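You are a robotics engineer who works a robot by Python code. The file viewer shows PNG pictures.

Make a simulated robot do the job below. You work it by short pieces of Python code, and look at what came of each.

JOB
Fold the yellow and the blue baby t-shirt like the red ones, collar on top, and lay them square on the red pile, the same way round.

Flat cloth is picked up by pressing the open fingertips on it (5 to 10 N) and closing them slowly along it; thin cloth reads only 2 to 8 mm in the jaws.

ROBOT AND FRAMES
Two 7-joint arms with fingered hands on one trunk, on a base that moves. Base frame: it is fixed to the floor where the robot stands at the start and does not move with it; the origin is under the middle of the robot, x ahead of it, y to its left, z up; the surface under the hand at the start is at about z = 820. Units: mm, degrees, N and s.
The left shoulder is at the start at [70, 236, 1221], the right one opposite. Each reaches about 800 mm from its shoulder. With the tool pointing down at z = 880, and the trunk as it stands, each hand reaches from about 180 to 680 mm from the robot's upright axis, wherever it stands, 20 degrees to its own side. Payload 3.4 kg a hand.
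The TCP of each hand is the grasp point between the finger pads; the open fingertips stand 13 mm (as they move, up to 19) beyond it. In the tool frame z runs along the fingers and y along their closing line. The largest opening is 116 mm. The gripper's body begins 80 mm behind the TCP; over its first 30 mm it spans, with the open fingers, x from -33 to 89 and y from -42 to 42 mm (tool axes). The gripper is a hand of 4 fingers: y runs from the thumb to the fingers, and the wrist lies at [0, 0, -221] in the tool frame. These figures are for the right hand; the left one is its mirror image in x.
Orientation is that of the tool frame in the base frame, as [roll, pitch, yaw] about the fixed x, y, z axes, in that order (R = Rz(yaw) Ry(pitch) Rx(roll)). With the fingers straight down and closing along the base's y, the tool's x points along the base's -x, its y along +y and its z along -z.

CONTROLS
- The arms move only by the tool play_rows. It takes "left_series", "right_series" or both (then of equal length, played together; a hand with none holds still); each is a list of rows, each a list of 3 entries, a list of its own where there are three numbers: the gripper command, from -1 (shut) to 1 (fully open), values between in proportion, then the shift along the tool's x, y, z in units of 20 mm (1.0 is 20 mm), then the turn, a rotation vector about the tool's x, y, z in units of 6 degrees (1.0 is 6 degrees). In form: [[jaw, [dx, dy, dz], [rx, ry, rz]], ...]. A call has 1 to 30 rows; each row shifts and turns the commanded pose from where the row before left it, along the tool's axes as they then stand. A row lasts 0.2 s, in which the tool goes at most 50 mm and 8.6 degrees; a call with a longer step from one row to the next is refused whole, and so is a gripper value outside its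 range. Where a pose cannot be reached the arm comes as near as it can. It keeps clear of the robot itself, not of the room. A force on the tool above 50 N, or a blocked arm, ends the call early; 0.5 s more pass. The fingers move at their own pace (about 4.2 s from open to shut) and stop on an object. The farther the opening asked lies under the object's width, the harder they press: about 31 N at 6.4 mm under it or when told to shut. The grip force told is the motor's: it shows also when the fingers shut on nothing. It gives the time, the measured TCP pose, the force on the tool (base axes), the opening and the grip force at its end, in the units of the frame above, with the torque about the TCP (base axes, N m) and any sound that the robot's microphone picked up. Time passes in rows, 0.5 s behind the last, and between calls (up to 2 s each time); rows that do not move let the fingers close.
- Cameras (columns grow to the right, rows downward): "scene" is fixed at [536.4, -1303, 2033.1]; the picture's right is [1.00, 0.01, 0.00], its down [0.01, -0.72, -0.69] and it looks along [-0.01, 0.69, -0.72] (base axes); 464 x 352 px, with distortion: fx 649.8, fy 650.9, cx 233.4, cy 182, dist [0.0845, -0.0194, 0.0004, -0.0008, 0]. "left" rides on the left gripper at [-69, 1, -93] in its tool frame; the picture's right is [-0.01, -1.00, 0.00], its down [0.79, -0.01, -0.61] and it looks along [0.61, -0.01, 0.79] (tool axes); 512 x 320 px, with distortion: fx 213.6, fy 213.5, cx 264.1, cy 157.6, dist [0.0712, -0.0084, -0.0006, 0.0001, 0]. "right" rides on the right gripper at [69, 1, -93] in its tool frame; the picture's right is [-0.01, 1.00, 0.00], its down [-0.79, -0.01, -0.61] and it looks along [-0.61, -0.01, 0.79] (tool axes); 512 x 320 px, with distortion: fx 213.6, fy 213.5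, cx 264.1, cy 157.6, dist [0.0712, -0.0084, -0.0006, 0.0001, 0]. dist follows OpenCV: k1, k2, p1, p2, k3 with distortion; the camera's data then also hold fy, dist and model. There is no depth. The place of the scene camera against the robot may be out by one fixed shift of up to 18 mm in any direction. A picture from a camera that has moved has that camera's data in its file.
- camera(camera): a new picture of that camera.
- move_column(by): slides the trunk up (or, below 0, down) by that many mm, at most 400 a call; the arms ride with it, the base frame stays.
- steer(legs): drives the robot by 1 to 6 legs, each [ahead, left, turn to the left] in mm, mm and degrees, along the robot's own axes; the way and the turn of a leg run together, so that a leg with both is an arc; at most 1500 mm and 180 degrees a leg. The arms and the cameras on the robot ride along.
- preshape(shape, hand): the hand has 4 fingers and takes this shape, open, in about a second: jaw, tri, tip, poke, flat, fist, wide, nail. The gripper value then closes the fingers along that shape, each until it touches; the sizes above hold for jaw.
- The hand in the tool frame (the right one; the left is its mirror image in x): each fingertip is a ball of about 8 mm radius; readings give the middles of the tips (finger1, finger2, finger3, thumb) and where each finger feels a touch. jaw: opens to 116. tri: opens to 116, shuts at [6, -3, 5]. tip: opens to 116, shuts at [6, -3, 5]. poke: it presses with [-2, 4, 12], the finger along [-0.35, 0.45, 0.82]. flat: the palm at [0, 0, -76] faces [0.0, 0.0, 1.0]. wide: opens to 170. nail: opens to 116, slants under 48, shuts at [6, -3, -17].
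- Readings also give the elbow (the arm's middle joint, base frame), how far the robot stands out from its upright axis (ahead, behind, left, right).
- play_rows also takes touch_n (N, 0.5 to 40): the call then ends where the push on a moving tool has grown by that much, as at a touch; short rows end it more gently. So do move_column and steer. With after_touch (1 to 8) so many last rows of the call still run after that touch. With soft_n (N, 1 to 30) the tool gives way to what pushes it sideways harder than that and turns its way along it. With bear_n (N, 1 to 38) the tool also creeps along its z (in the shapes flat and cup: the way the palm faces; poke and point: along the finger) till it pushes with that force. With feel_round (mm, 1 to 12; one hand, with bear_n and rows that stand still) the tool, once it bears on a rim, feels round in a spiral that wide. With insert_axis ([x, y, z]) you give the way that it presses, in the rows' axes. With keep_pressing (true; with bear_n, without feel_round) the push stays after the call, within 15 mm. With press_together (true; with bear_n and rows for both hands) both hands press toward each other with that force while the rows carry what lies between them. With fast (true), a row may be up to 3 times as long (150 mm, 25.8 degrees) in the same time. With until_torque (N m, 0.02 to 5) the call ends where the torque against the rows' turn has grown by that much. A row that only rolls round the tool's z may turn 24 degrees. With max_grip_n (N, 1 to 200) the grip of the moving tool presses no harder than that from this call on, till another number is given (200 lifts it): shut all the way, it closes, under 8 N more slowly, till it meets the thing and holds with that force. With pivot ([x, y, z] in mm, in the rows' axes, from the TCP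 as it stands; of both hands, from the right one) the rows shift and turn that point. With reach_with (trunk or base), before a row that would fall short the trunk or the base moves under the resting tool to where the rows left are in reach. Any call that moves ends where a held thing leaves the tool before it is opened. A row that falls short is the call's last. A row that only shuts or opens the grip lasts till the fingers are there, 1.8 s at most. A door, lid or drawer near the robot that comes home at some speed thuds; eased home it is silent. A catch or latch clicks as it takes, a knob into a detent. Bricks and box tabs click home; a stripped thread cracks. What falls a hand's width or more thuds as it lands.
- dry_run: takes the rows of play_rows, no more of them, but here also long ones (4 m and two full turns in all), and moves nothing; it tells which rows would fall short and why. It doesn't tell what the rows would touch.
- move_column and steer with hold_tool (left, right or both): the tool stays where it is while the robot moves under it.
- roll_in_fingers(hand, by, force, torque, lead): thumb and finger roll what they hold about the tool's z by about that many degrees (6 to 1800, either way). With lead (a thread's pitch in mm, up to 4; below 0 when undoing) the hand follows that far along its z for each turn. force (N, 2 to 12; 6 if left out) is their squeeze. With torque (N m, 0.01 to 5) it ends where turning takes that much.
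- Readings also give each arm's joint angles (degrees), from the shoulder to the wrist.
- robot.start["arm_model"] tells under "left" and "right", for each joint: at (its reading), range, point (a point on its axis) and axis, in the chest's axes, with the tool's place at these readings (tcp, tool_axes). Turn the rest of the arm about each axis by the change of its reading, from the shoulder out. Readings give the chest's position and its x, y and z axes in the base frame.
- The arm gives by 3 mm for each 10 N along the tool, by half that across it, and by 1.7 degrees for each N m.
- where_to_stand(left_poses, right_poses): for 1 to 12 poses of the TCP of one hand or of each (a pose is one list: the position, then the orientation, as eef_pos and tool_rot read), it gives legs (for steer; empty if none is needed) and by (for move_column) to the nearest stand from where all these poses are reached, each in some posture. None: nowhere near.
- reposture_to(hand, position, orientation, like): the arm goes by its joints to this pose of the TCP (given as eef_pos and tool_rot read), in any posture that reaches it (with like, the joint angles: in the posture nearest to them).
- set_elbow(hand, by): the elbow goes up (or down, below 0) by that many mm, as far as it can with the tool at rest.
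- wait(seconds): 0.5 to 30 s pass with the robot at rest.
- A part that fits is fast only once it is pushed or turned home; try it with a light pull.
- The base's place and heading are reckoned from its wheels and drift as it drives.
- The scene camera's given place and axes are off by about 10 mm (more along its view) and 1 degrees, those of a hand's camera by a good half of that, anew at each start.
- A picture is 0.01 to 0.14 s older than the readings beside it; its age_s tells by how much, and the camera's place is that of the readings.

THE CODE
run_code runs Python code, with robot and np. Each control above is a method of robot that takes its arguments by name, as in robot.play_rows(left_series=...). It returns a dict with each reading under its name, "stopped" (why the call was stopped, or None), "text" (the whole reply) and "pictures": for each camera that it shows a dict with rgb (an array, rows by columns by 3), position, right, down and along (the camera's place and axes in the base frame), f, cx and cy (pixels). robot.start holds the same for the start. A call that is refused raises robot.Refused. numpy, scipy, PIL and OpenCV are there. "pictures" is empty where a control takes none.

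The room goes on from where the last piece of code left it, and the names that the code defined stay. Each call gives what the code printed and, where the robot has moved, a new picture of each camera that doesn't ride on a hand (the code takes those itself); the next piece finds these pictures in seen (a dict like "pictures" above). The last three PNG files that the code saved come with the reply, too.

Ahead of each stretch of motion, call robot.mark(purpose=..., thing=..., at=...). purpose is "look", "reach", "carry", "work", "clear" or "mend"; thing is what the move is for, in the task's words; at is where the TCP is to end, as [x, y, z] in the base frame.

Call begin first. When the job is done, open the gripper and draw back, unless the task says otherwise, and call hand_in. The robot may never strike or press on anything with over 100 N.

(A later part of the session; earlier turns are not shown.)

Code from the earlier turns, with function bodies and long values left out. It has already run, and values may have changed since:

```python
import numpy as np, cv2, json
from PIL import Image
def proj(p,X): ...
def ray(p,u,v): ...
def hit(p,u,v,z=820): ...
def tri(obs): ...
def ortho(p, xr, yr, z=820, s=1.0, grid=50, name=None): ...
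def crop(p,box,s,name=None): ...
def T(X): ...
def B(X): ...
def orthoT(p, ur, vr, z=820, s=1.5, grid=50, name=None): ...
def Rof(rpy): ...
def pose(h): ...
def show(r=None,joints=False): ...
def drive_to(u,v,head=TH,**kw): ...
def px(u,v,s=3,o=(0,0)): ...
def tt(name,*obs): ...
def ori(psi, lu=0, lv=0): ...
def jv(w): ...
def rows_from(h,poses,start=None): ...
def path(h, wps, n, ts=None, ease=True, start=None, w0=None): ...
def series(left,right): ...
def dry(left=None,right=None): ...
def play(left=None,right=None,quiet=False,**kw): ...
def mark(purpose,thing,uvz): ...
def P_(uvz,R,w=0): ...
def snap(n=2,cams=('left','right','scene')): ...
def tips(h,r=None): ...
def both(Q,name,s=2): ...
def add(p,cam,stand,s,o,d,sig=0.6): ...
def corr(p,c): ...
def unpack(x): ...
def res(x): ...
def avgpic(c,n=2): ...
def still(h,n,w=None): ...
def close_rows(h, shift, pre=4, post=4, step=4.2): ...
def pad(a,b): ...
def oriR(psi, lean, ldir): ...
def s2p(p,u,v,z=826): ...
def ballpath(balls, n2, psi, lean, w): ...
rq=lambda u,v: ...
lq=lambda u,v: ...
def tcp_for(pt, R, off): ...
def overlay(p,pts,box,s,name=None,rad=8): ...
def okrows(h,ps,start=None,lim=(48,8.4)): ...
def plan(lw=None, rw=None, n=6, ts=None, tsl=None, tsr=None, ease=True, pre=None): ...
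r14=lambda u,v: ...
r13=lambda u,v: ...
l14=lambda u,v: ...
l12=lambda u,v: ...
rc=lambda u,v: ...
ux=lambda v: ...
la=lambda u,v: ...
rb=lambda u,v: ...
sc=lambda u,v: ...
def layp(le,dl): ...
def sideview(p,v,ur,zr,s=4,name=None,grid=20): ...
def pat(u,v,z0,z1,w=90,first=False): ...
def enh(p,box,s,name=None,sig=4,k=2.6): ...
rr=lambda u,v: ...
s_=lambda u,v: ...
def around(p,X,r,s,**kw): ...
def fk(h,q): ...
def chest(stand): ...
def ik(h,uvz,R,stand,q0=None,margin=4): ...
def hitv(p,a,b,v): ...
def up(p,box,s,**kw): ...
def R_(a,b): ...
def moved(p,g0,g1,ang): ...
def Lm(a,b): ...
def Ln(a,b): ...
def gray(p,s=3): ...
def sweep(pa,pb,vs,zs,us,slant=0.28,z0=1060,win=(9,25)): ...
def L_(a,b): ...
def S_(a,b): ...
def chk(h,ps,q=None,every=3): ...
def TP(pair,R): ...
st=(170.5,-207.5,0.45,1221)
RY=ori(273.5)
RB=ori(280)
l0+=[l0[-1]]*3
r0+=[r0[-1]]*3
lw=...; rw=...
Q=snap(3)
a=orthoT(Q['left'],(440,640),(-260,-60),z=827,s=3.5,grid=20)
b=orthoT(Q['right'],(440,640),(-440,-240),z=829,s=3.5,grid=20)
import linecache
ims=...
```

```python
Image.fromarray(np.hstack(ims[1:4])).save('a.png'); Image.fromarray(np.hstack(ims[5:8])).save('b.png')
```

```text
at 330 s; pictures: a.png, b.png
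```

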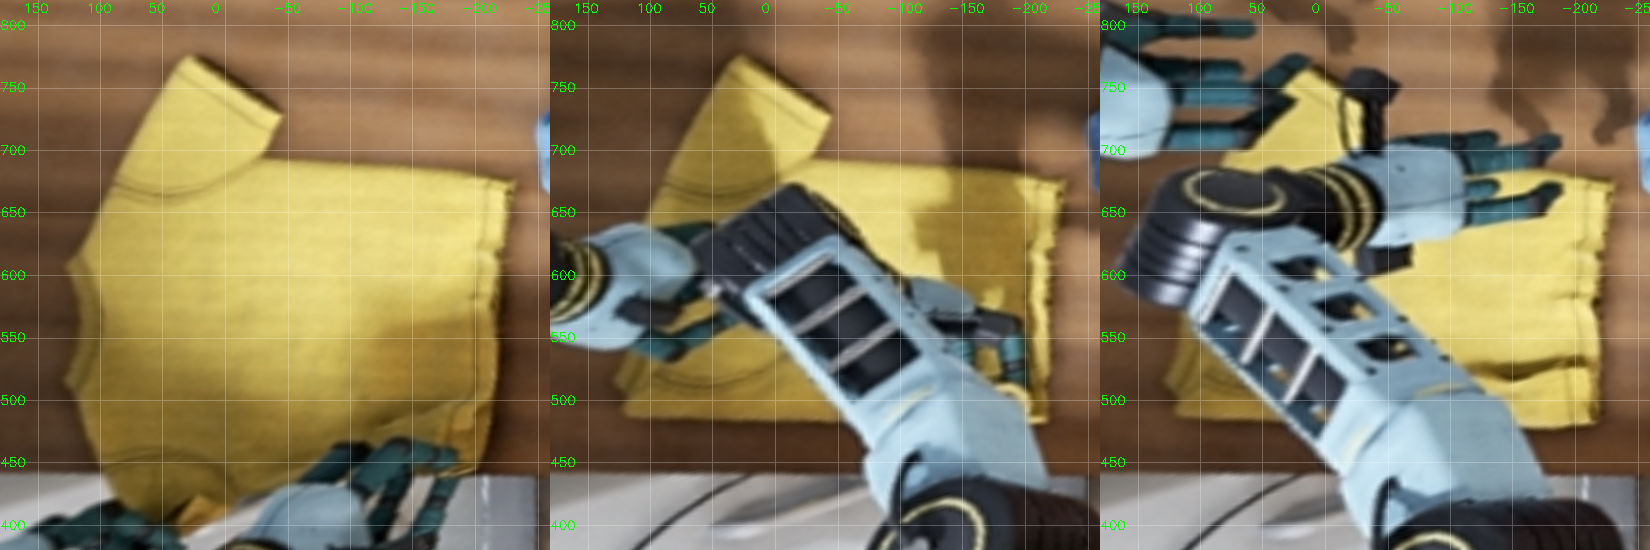

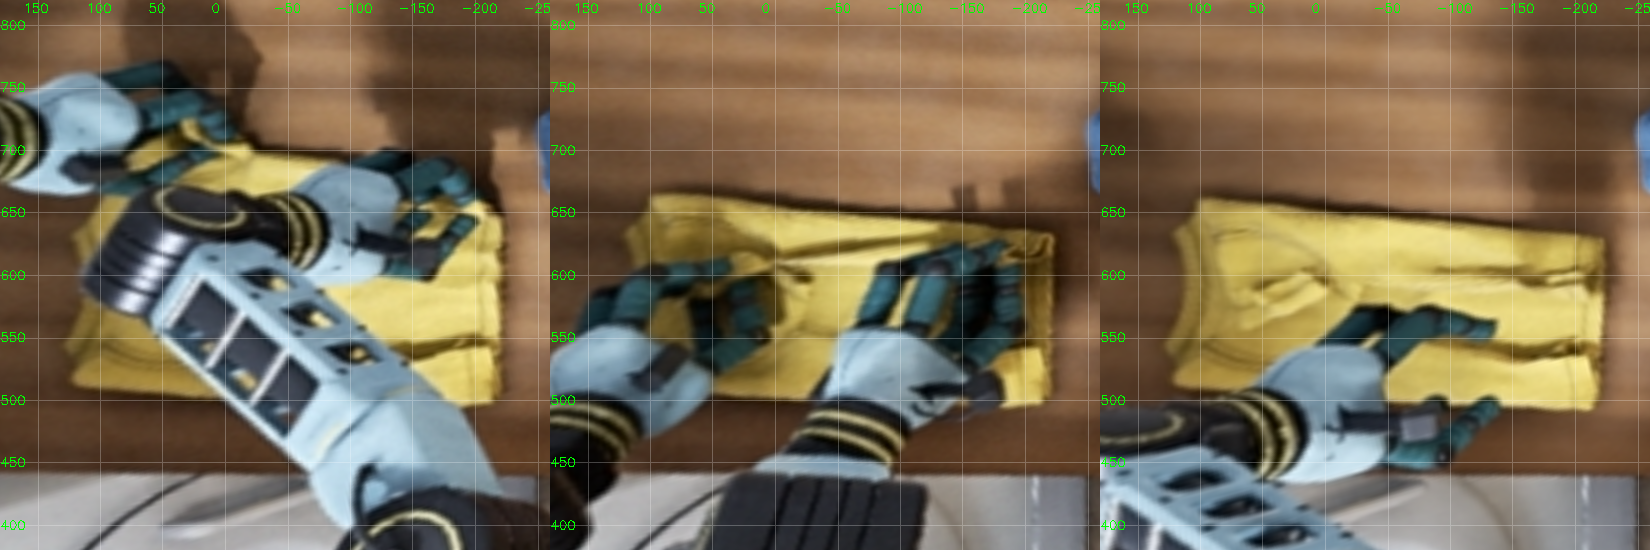

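```python
gL=np.array([555.5,-146,838.]); gR=np.array([504.5,-337.5,838.]); RLn=ori(270); RRn=ori(245)
mark('reach','blue baby t-shirt, near cuff and hem corner',gL)
lp,rp=plan([(gL,RLn,26)],[(gR+[0,0,25],RRn,28),(gR,RRn,28)],6); play(lp,rp,quiet=True)
r=play(*pad(close_rows('left',[0.7,0],pre=5),close_rows('right',[0.906*.7,-0.423*.7],pre=5)),bear_n=7)
print(r['left_fingertips'],r['right_fingertips'])
Q=snap(1); P63=Q; both(Q,'a.png')
```

```text
left joints allow a turn about the tool's z of: [250.0, -130.0]
right joints allow a turn about the tool's z of: [60.0, -290.0]
t 334.9 stopped None
left uvz [ 563.  -145.5  831.8] rpy [180.    0.2 -90. ] F [-1.7 -0.2  6.9] w 16.1 g 30.9 elbow [ 447.2  135.2 1079. ] 
right uvz [ 511.9 -340.5  832. ] rpy [-179.8    0.2 -115. ] F [-1.9  0.5  6.6] w 16.9 g 30.7 elbow [ 471.  -596.3 1216. ] 
left joints allow a turn about the tool's z of: [250.0, -130.0]
right joints allow a turn about the tool's z of: [60.0, -290.0]
[[-18.4, 6.0, 0.5], [18.7, 7.3, 0.7], [19.5, -6.7, 0.4], [-18.5, -9.9, 0.7]] [[18.6, 6.0, 1.0], [-18.9, 8.2, 1.1], [-19.0, -8.4, 1.4], [17.8, -9.7, 0.6]]
at 335 s; pictures: scene, a.png
```

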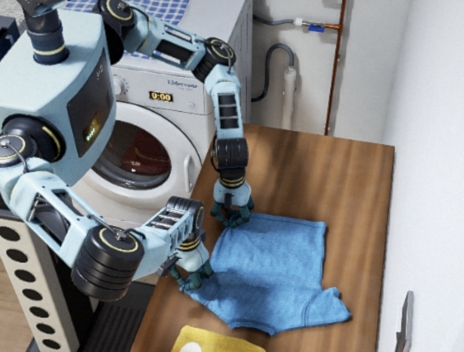

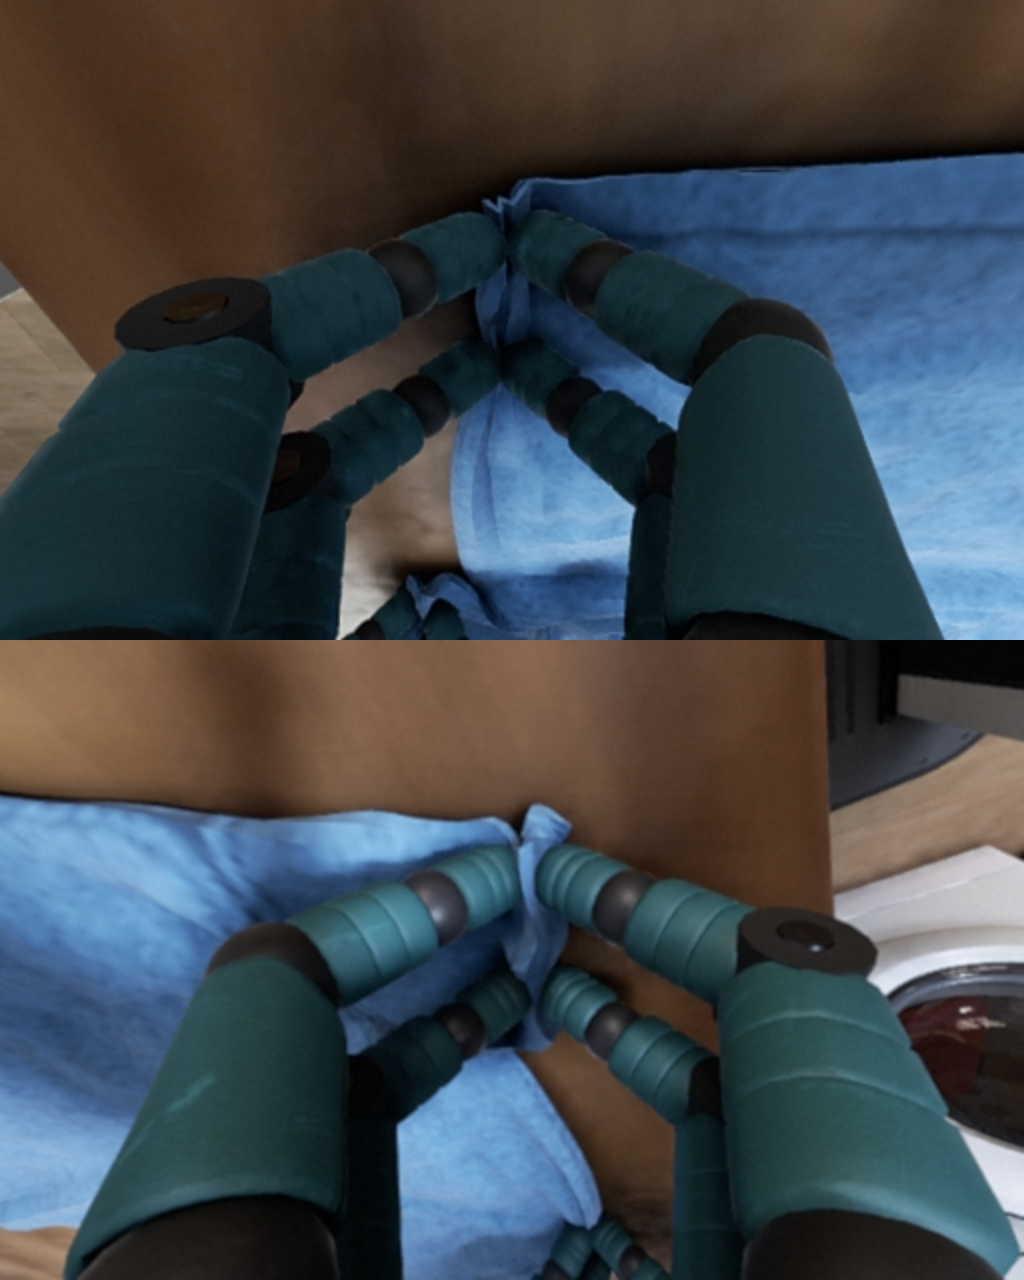

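```python
pl=T(pose('left')[0]); pr=T(pose('right')[0])
mark('work','blue baby t-shirt, draw it closer by the near edge',pl+[-68,4,12])
lp,rp=plan([(pl+[-6,1,8],RLn,0),(pl+[-68,4,12],RLn,0)],[(pr+[-8,0,8],RRn,0),(pr+[-78,0,16],RRn,0)],7,ts=[0.22,1])
play(lp,rp)
Q=snap(2); P64=Q; both(Q,'a.png'); orthoT(Q['scene'],(380,860),(-500,-40),z=826,s=2.3,name='b.png');
```

```text
t 336.8 stopped None
left uvz [ 495.5 -141.3  841.5] rpy [-179.7   -0.2  -90.1] F [ 0.9 -0.5  0.6] w 15.4 g 31.4 elbow [ 428.9  157.7 1073. ] 
right uvz [ 434.7 -340.7  845.2] rpy [ 179.8    0.  -115. ] F [1.1 0.1 0. ] w 16.8 g 31.1 elbow [ 461.5 -608.7 1210. ] 
left joints allow a turn about the tool's z of: [270.0, -120.0]
right joints allow a turn about the tool's z of: [50.0, -310.0]
at 337 s; pictures: scene, a.png, b.png
```

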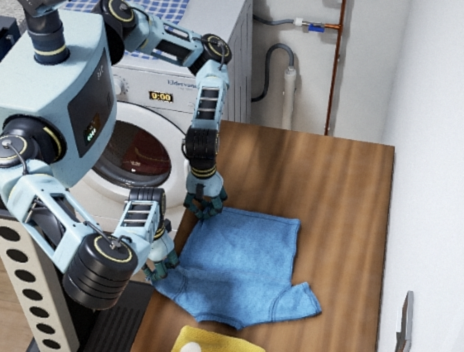

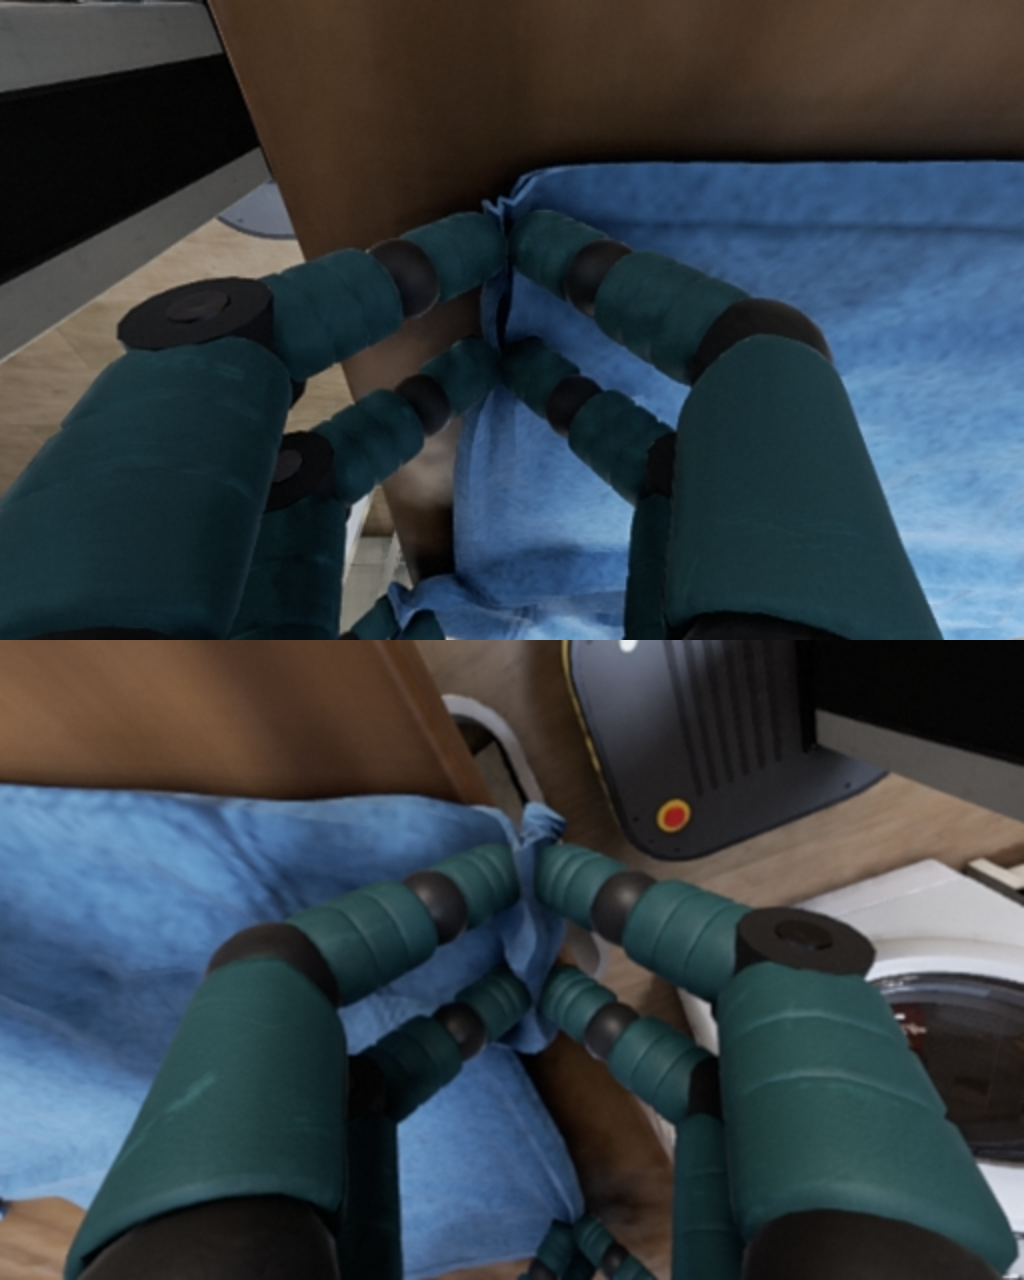

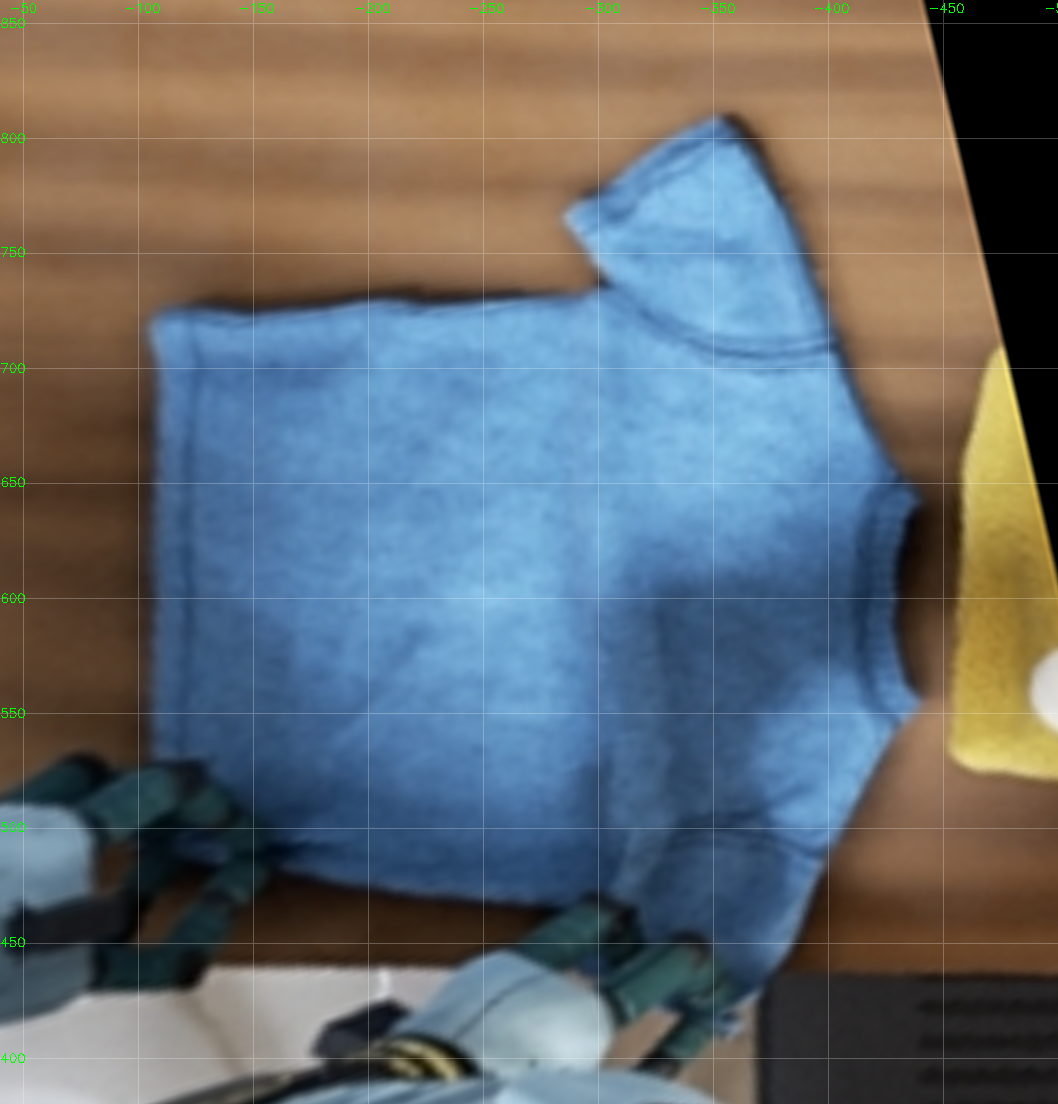

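```python
wl=[([506,-141,857],ori(270,10),0),([523,-141,865],ori(270,23),0),([544,-141,859],ori(270,36),0),([558,-141,846],ori(270,46),0)]
wr=[([464,-341,890],oriR(256,7,-12),0),([522,-341,908],oriR(270,17,0),0),([585,-341,887],oriR(285,28,12),0),([618,-341,849],oriR(295,36,20),0)]
lp,rp=plan(wl,wr,15,ts=[0.25,0.51,0.77,1]); r=dry(lp,rp)
if 'every row' in r['text']:
    mark('work','blue baby t-shirt, fold the near side in',wr[-1][0])
    play(lp,rp)
    Q=snap(2); P65=Q; both(Q,'a.png'); orthoT(Q['scene'],(420,860),(-500,-40),z=826,s=2.3,name='b.png')
```

```text
left_series 15 max step 7.348019373539193 4.374532739860466
right_series 15 max step 23.10013979608431 6.117016402635876
every row is in reach
left fingertips at the last pose, as now bent (base frame): [[515.0, -241.0, 849.0], [504.0, -278.0, 850.0], [514.0, -280.0, 840.0], [524.0, -243.0, 838.0]]
right fingertips at the last pose, as now bent (base frame): [[527.0, -488.0, 852.0], [517.0, -451.0, 854.0], [530.0, -448.0, 845.0], [539.0, -484.0, 842.0]]
t 341.2 stopped None
left uvz [ 558.8 -141.7  845.4] rpy [134.    0.2 -90.3] F [2.  0.2 5.4] w 14.8 g 31.1 elbow [ 482.8   31.5 1096. ] 
right uvz [ 617.8 -341.3  849.8] rpy [144.2   2.8 -65.8] F [ 0.4 -1.4 -0.3] w 15.1 g 30.8 elbow [ 509.5 -452.4 1162. ] 
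left joints allow a turn about the tool's z of: [210.0, -130.0]
right joints allow a turn about the tool's z of: [160.0, -180.0]
at 341 s; pictures: scene, a.png, b.png
```

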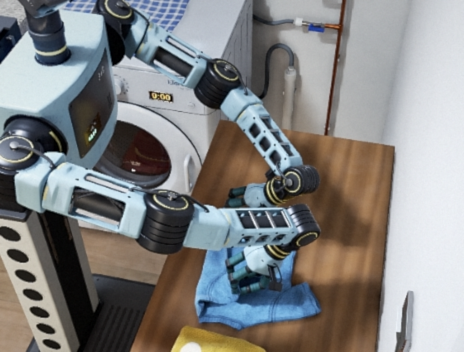

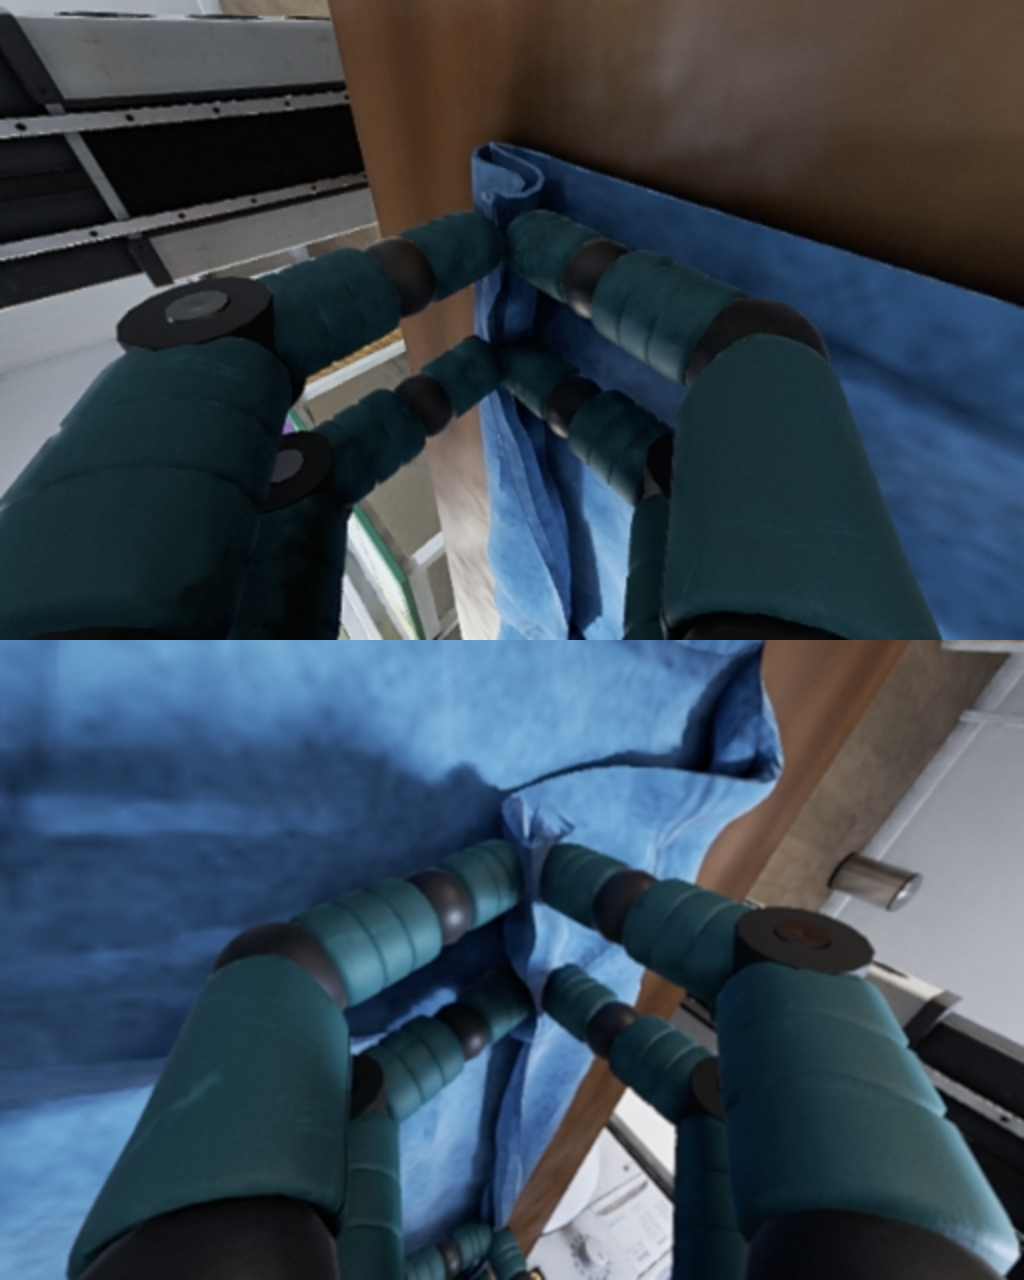

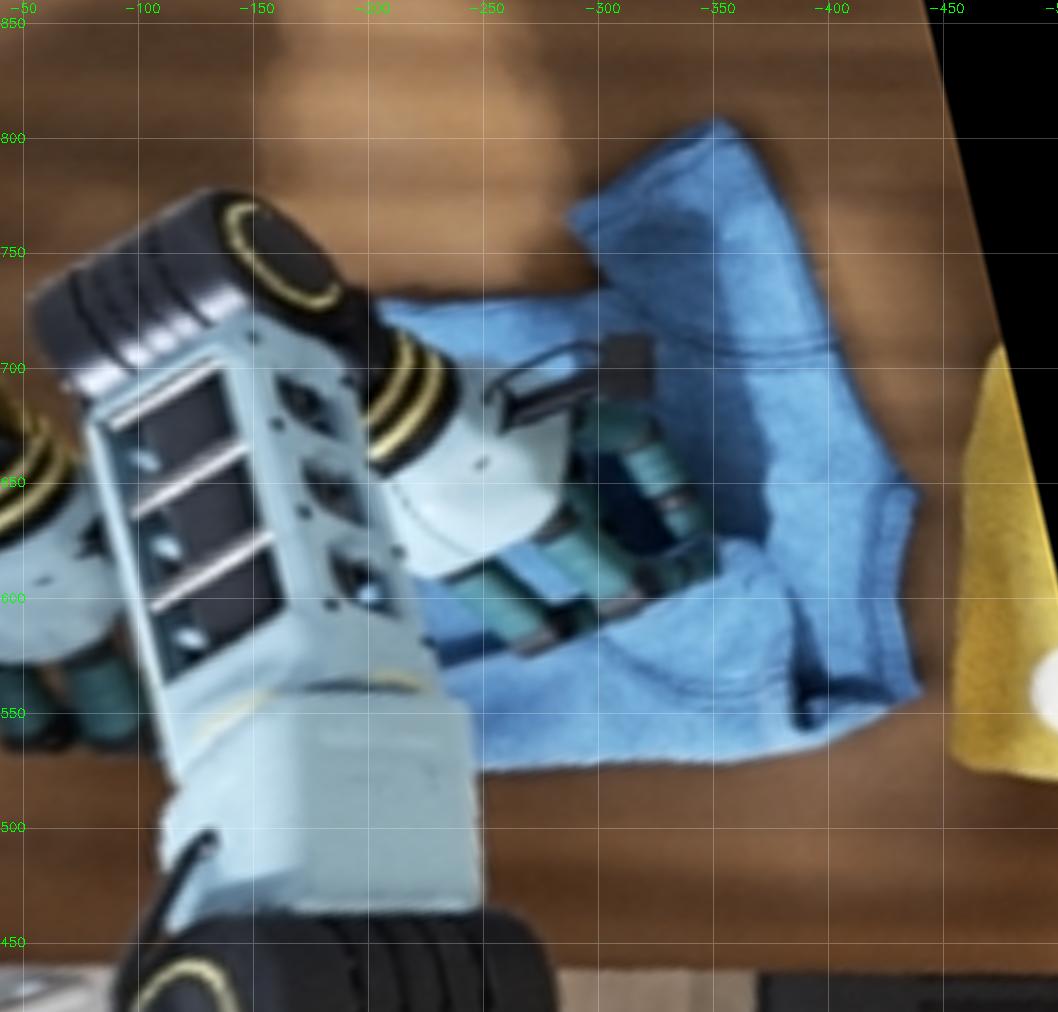

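```python
pl=T(pose('left')[0]); pr=T(pose('right')[0])
mark('clear','blue baby t-shirt, near side',pl+[40,0,28])
l0=path('left',[(pl+[12,0,2],None,0)],3); r0=path('right',[(pr+[-3,-6,-2],oriR(291,36,20),0)],3)
l0+=path('left',[(pl+[16,0,8],None,22)],5,ease=False,start=l0[-1][:2],w0=0); r0+=path('right',[(pr+[0,-5,3],None,22)],5,ease=False,start=r0[-1][:2],w0=0)
lp,rp=plan([(pl+[42,0,28],ori(270,38),26),((714,-141,885),ori(270),26)],[(pr+[24,2,27],oriR(293,27,20),26),((772,-328,892),ori(302,-4),30)],12,ts=[0.3,1],pre=(l0,r0))
play(lp[:12],rp[:12],quiet=True) if False else None
play(lp,rp)
Q=snap(3); P66=Q; both(Q,'a.png')
a=orthoT(Q['left'],(600,800),(-260,-60),z=828,s=3.5,grid=20); b=orthoT(Q['right'],(660,860),(-420,-220),z=830,s=3.5,grid=20)
Image.fromarray(np.hstack([a,b])).save('b.png'); orthoT(Q['scene'],(420,860),(-500,-40),z=826,s=2.3,name='c.png');
```

```text
t 345.8 stopped None
left uvz [ 713.7 -140.5  885.1] rpy [179.9   0.  -89.8] F [ 0.1 -0.3  0.8] w 25.3 g 0.0 elbow [ 499.4   76.2 1148. ] 
right uvz [ 771.9 -328.1  892.3] rpy [-176.8   -1.8  -58.1] F [ 0.4 -0.   0. ] w 28.9 g 0.1 elbow [ 512.1 -491.8 1205. ] 
left joints allow a turn about the tool's z of: [220.0, -120.0]
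right joints allow a turn about the tool's z of: [160.0, -180.0]
at 346 s; pictures: scene, a.png, b.png, c.png
```

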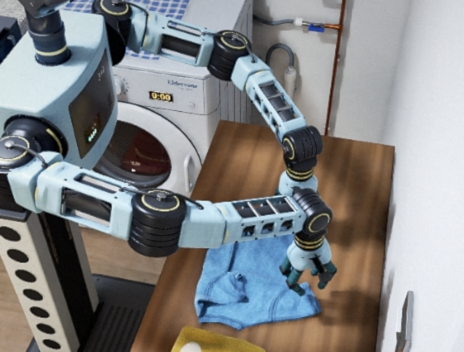

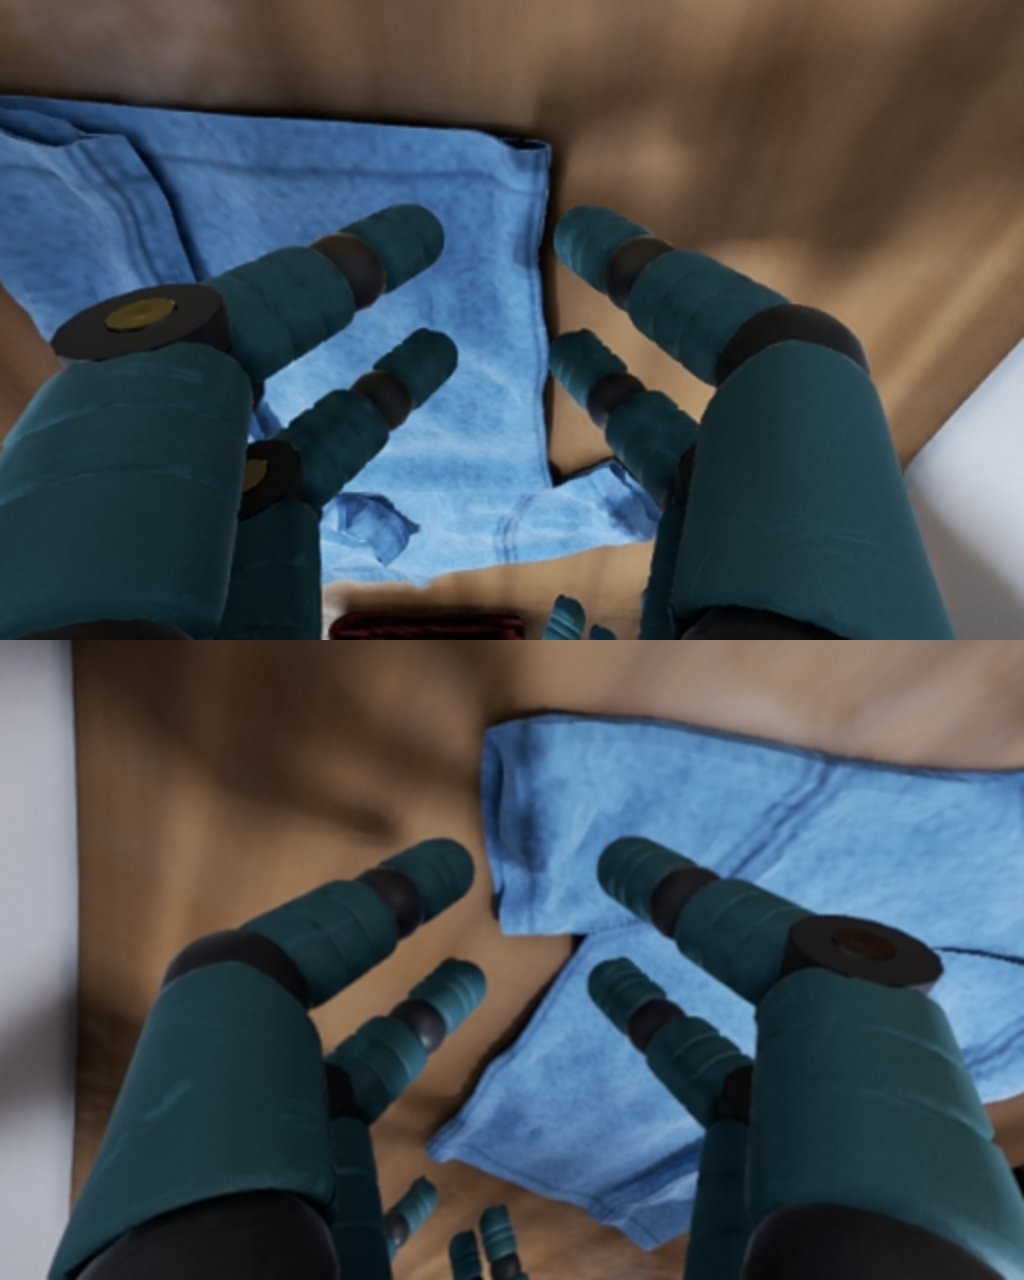

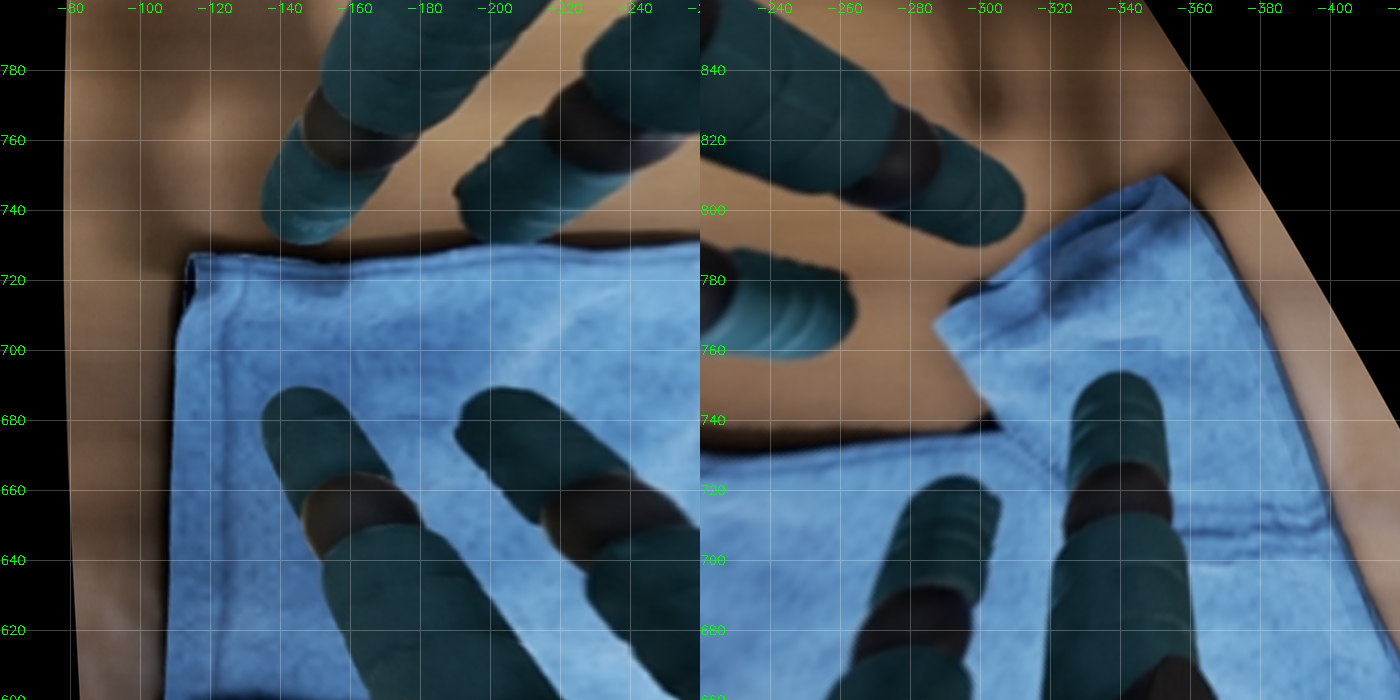

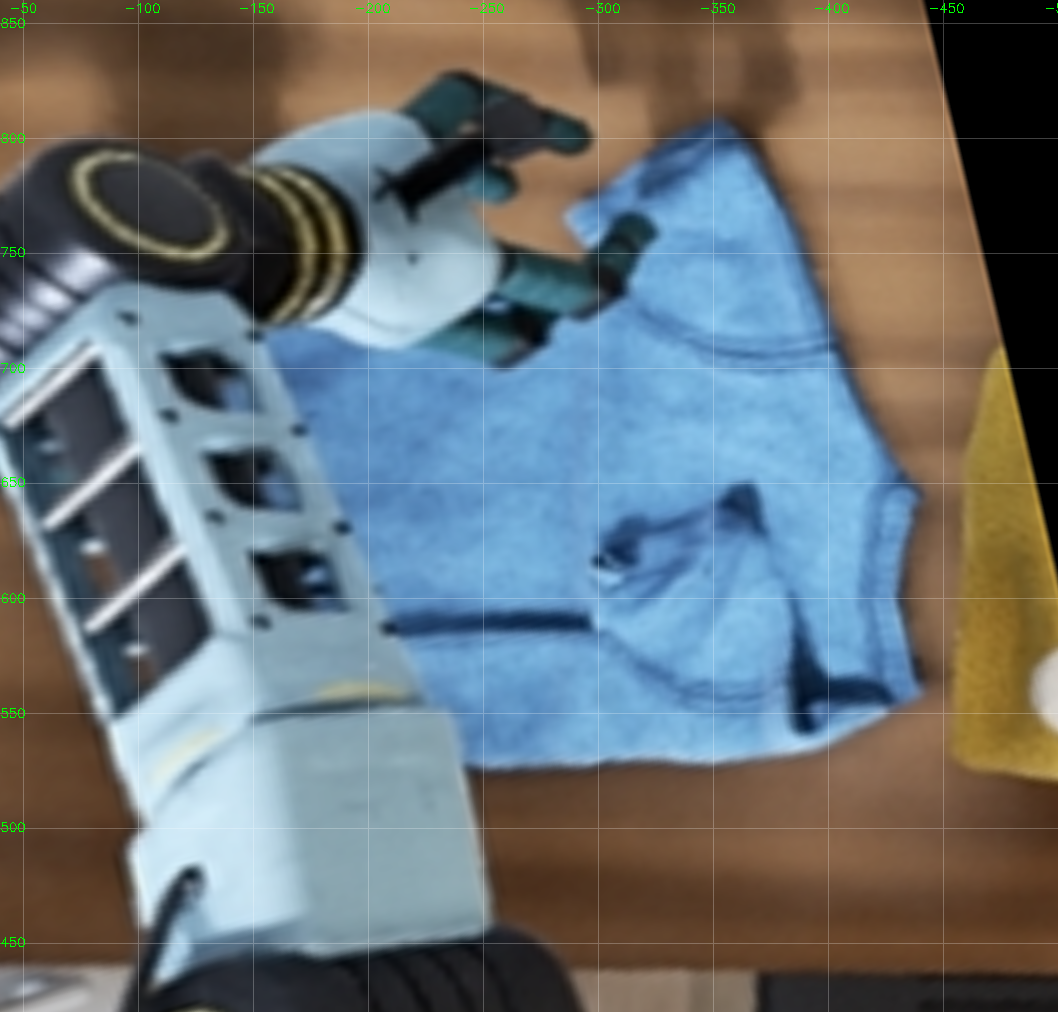

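```python
gL=np.array([712.5,-143,838.]); gR=np.array([779,-335,838.]); RLf=ori(270); RRf=ori(303,-2.5,-1)
print(ik('right',gR-[0,0,6],RRf,st)[:2])
mark('reach','blue baby t-shirt, far cuff and hem corner',gL)
lp,rp=plan([(gL,RLf,26)],[(gR+[0,0,25],RRf,30),(gR,RRf,30)],6); r=play(lp,rp,quiet=True)
r=play(*pad(close_rows('left',[-0.7,0],pre=5),close_rows('right',[-0.84*.7,-0.545*.7],pre=5)),bear_n=7)
print(r['left_fingertips'],r['right_fingertips'])
Q=snap(1); P67=Q; both(Q,'a.png'); orthoT(Q['scene'],(420,860),(-500,-40),z=826,s=2.3,name='c.png');
```

```text
(array([  78.9,    9.5, -109.1,   39.4,  -80.9,   65.8,   -2.5]), np.float64(0.0032501467641913423))
left joints allow a turn about the tool's z of: [220.0, -130.0]
right joints allow a turn about the tool's z of: [170.0, -170.0]
t 351.0 stopped None
left uvz [ 705.6 -143.2  831.7] rpy [179.9  -0.2 -90.4] F [ 2.8 -0.4  7. ] w 16.1 g 31.1 elbow [ 493.4   66.7 1125. ] 
right uvz [ 771.9 -339.8  832.3] rpy [-176.9   -0.5  -57.2] F [2.6 1.2 6.8] w 16.5 g 30.9 elbow [ 508.3 -479.3 1168. ] 
left joints allow a turn about the tool's z of: [220.0, -140.0]
right joints allow a turn about the tool's z of: [170.0, -170.0]
[[-19.6, 5.2, 1.1], [19.7, 7.2, 1.1], [18.5, -8.4, 0.9], [-18.5, -10.5, 1.4]] [[18.8, 5.1, -1.1], [-19.6, 8.2, 1.3], [-19.5, -8.4, 1.0], [18.3, -9.8, 0.6]]
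at 352 s; pictures: scene, a.png, c.png
```

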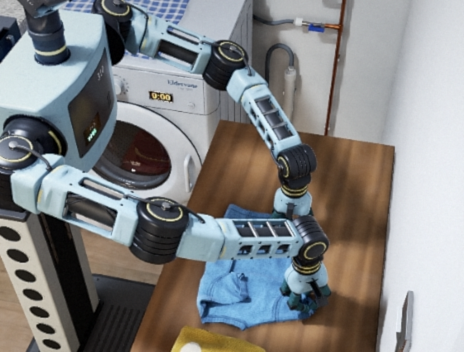

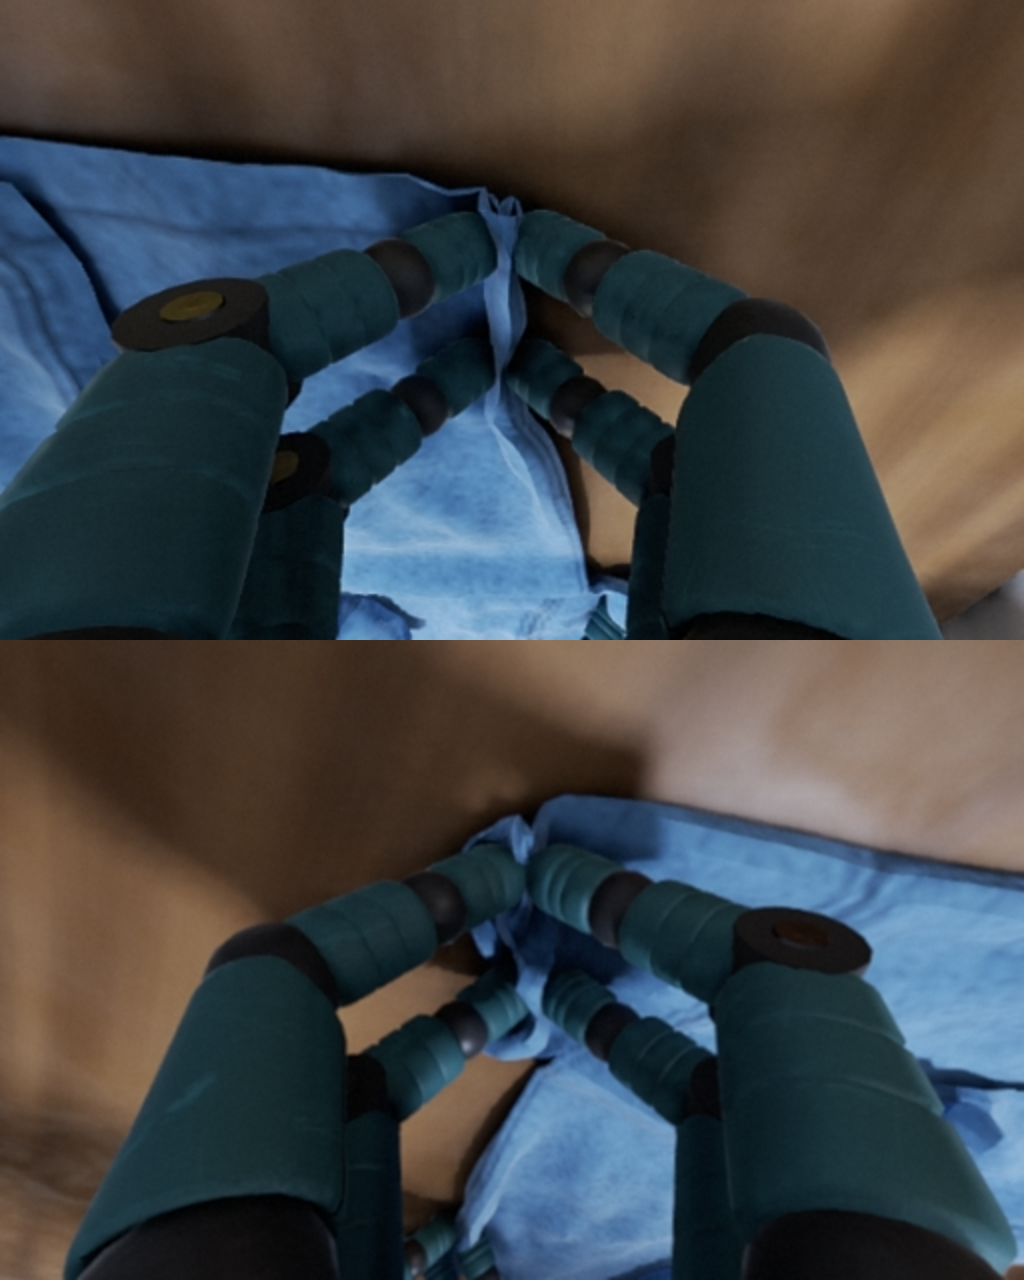

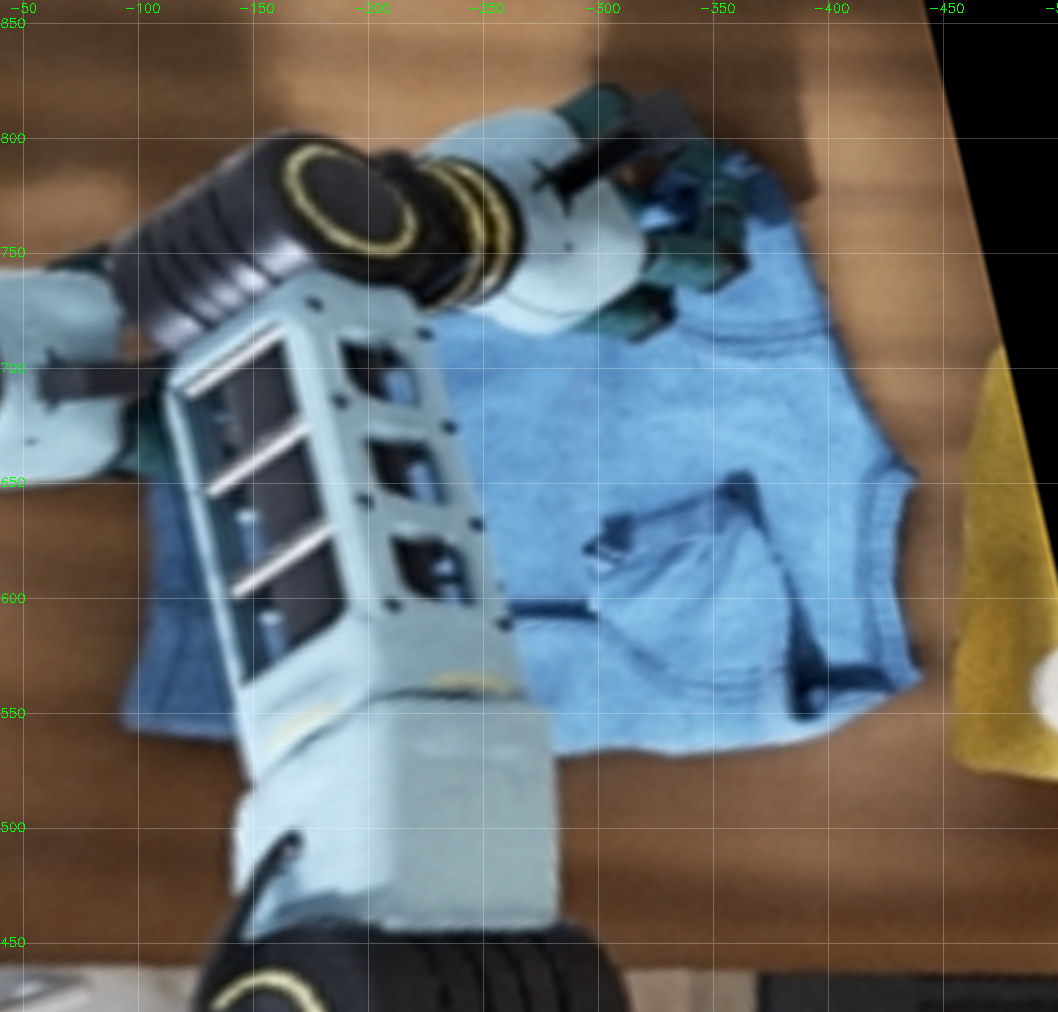

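```python
wl=[([696,-143,853],ori(270,-10),0),([678,-143,864],ori(270,-23),0),([656,-143,859],ori(270,-36),0),([640,-143,847],ori(270,-46),0)]
wr=[([742,-342,885],oriR(288,8,192),0),([684,-344,908],oriR(270,17,180),0),([622,-345,893],oriR(254,27,168),0),([589,-346,862],oriR(243,34,160),0)]
lp,rp=plan(wl,wr,15,ts=[0.26,0.52,0.78,1]); r=dry(lp,rp)
if 'every row' in r['text']:
    mark('work','blue baby t-shirt, fold the far side in',wr[-1][0])
    play(lp,rp)
    Q=snap(2); P68=Q; both(Q,'a.png'); orthoT(Q['scene'],(420,860),(-500,-40),z=826,s=2.3,name='b.png')
```

```text
left_series 15 max step 7.505316074998855 4.374532739860463
right_series 15 max step 22.28821421566241 6.644633228349253
every row is in reach
left fingertips at the last pose, as now bent (base frame): [[593.0, -261.0, 840.0], [584.0, -297.0, 838.0], [594.0, -300.0, 850.0], [604.0, -263.0, 851.0]]
right fingertips at the last pose, as now bent (base frame): [[484.0, -480.0, 855.0], [506.0, -449.0, 855.0], [516.0, -457.0, 864.0], [494.0, -487.0, 862.0]]
t 355.8 stopped None
left uvz [ 638.9 -143.2  844.9] rpy [-134.     0.2  -89.6] F [ 0.6 -0.6 -1.6] w 15.1 g 31.1 elbow [ 491.4  116.4 1157. ] 
right uvz [ 588.4 -346.8  859.4] rpy [-146.     3.6 -115.7] F [ 1.9 -0.2 -0.5] w 16.1 g 31.0 elbow [ 486.  -567.3 1195. ] 
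left joints allow a turn about the tool's z of: [310.0, -50.0]
right joints allow a turn about the tool's z of: [60.0, -330.0]
at 357 s; pictures: scene, a.png, b.png
```

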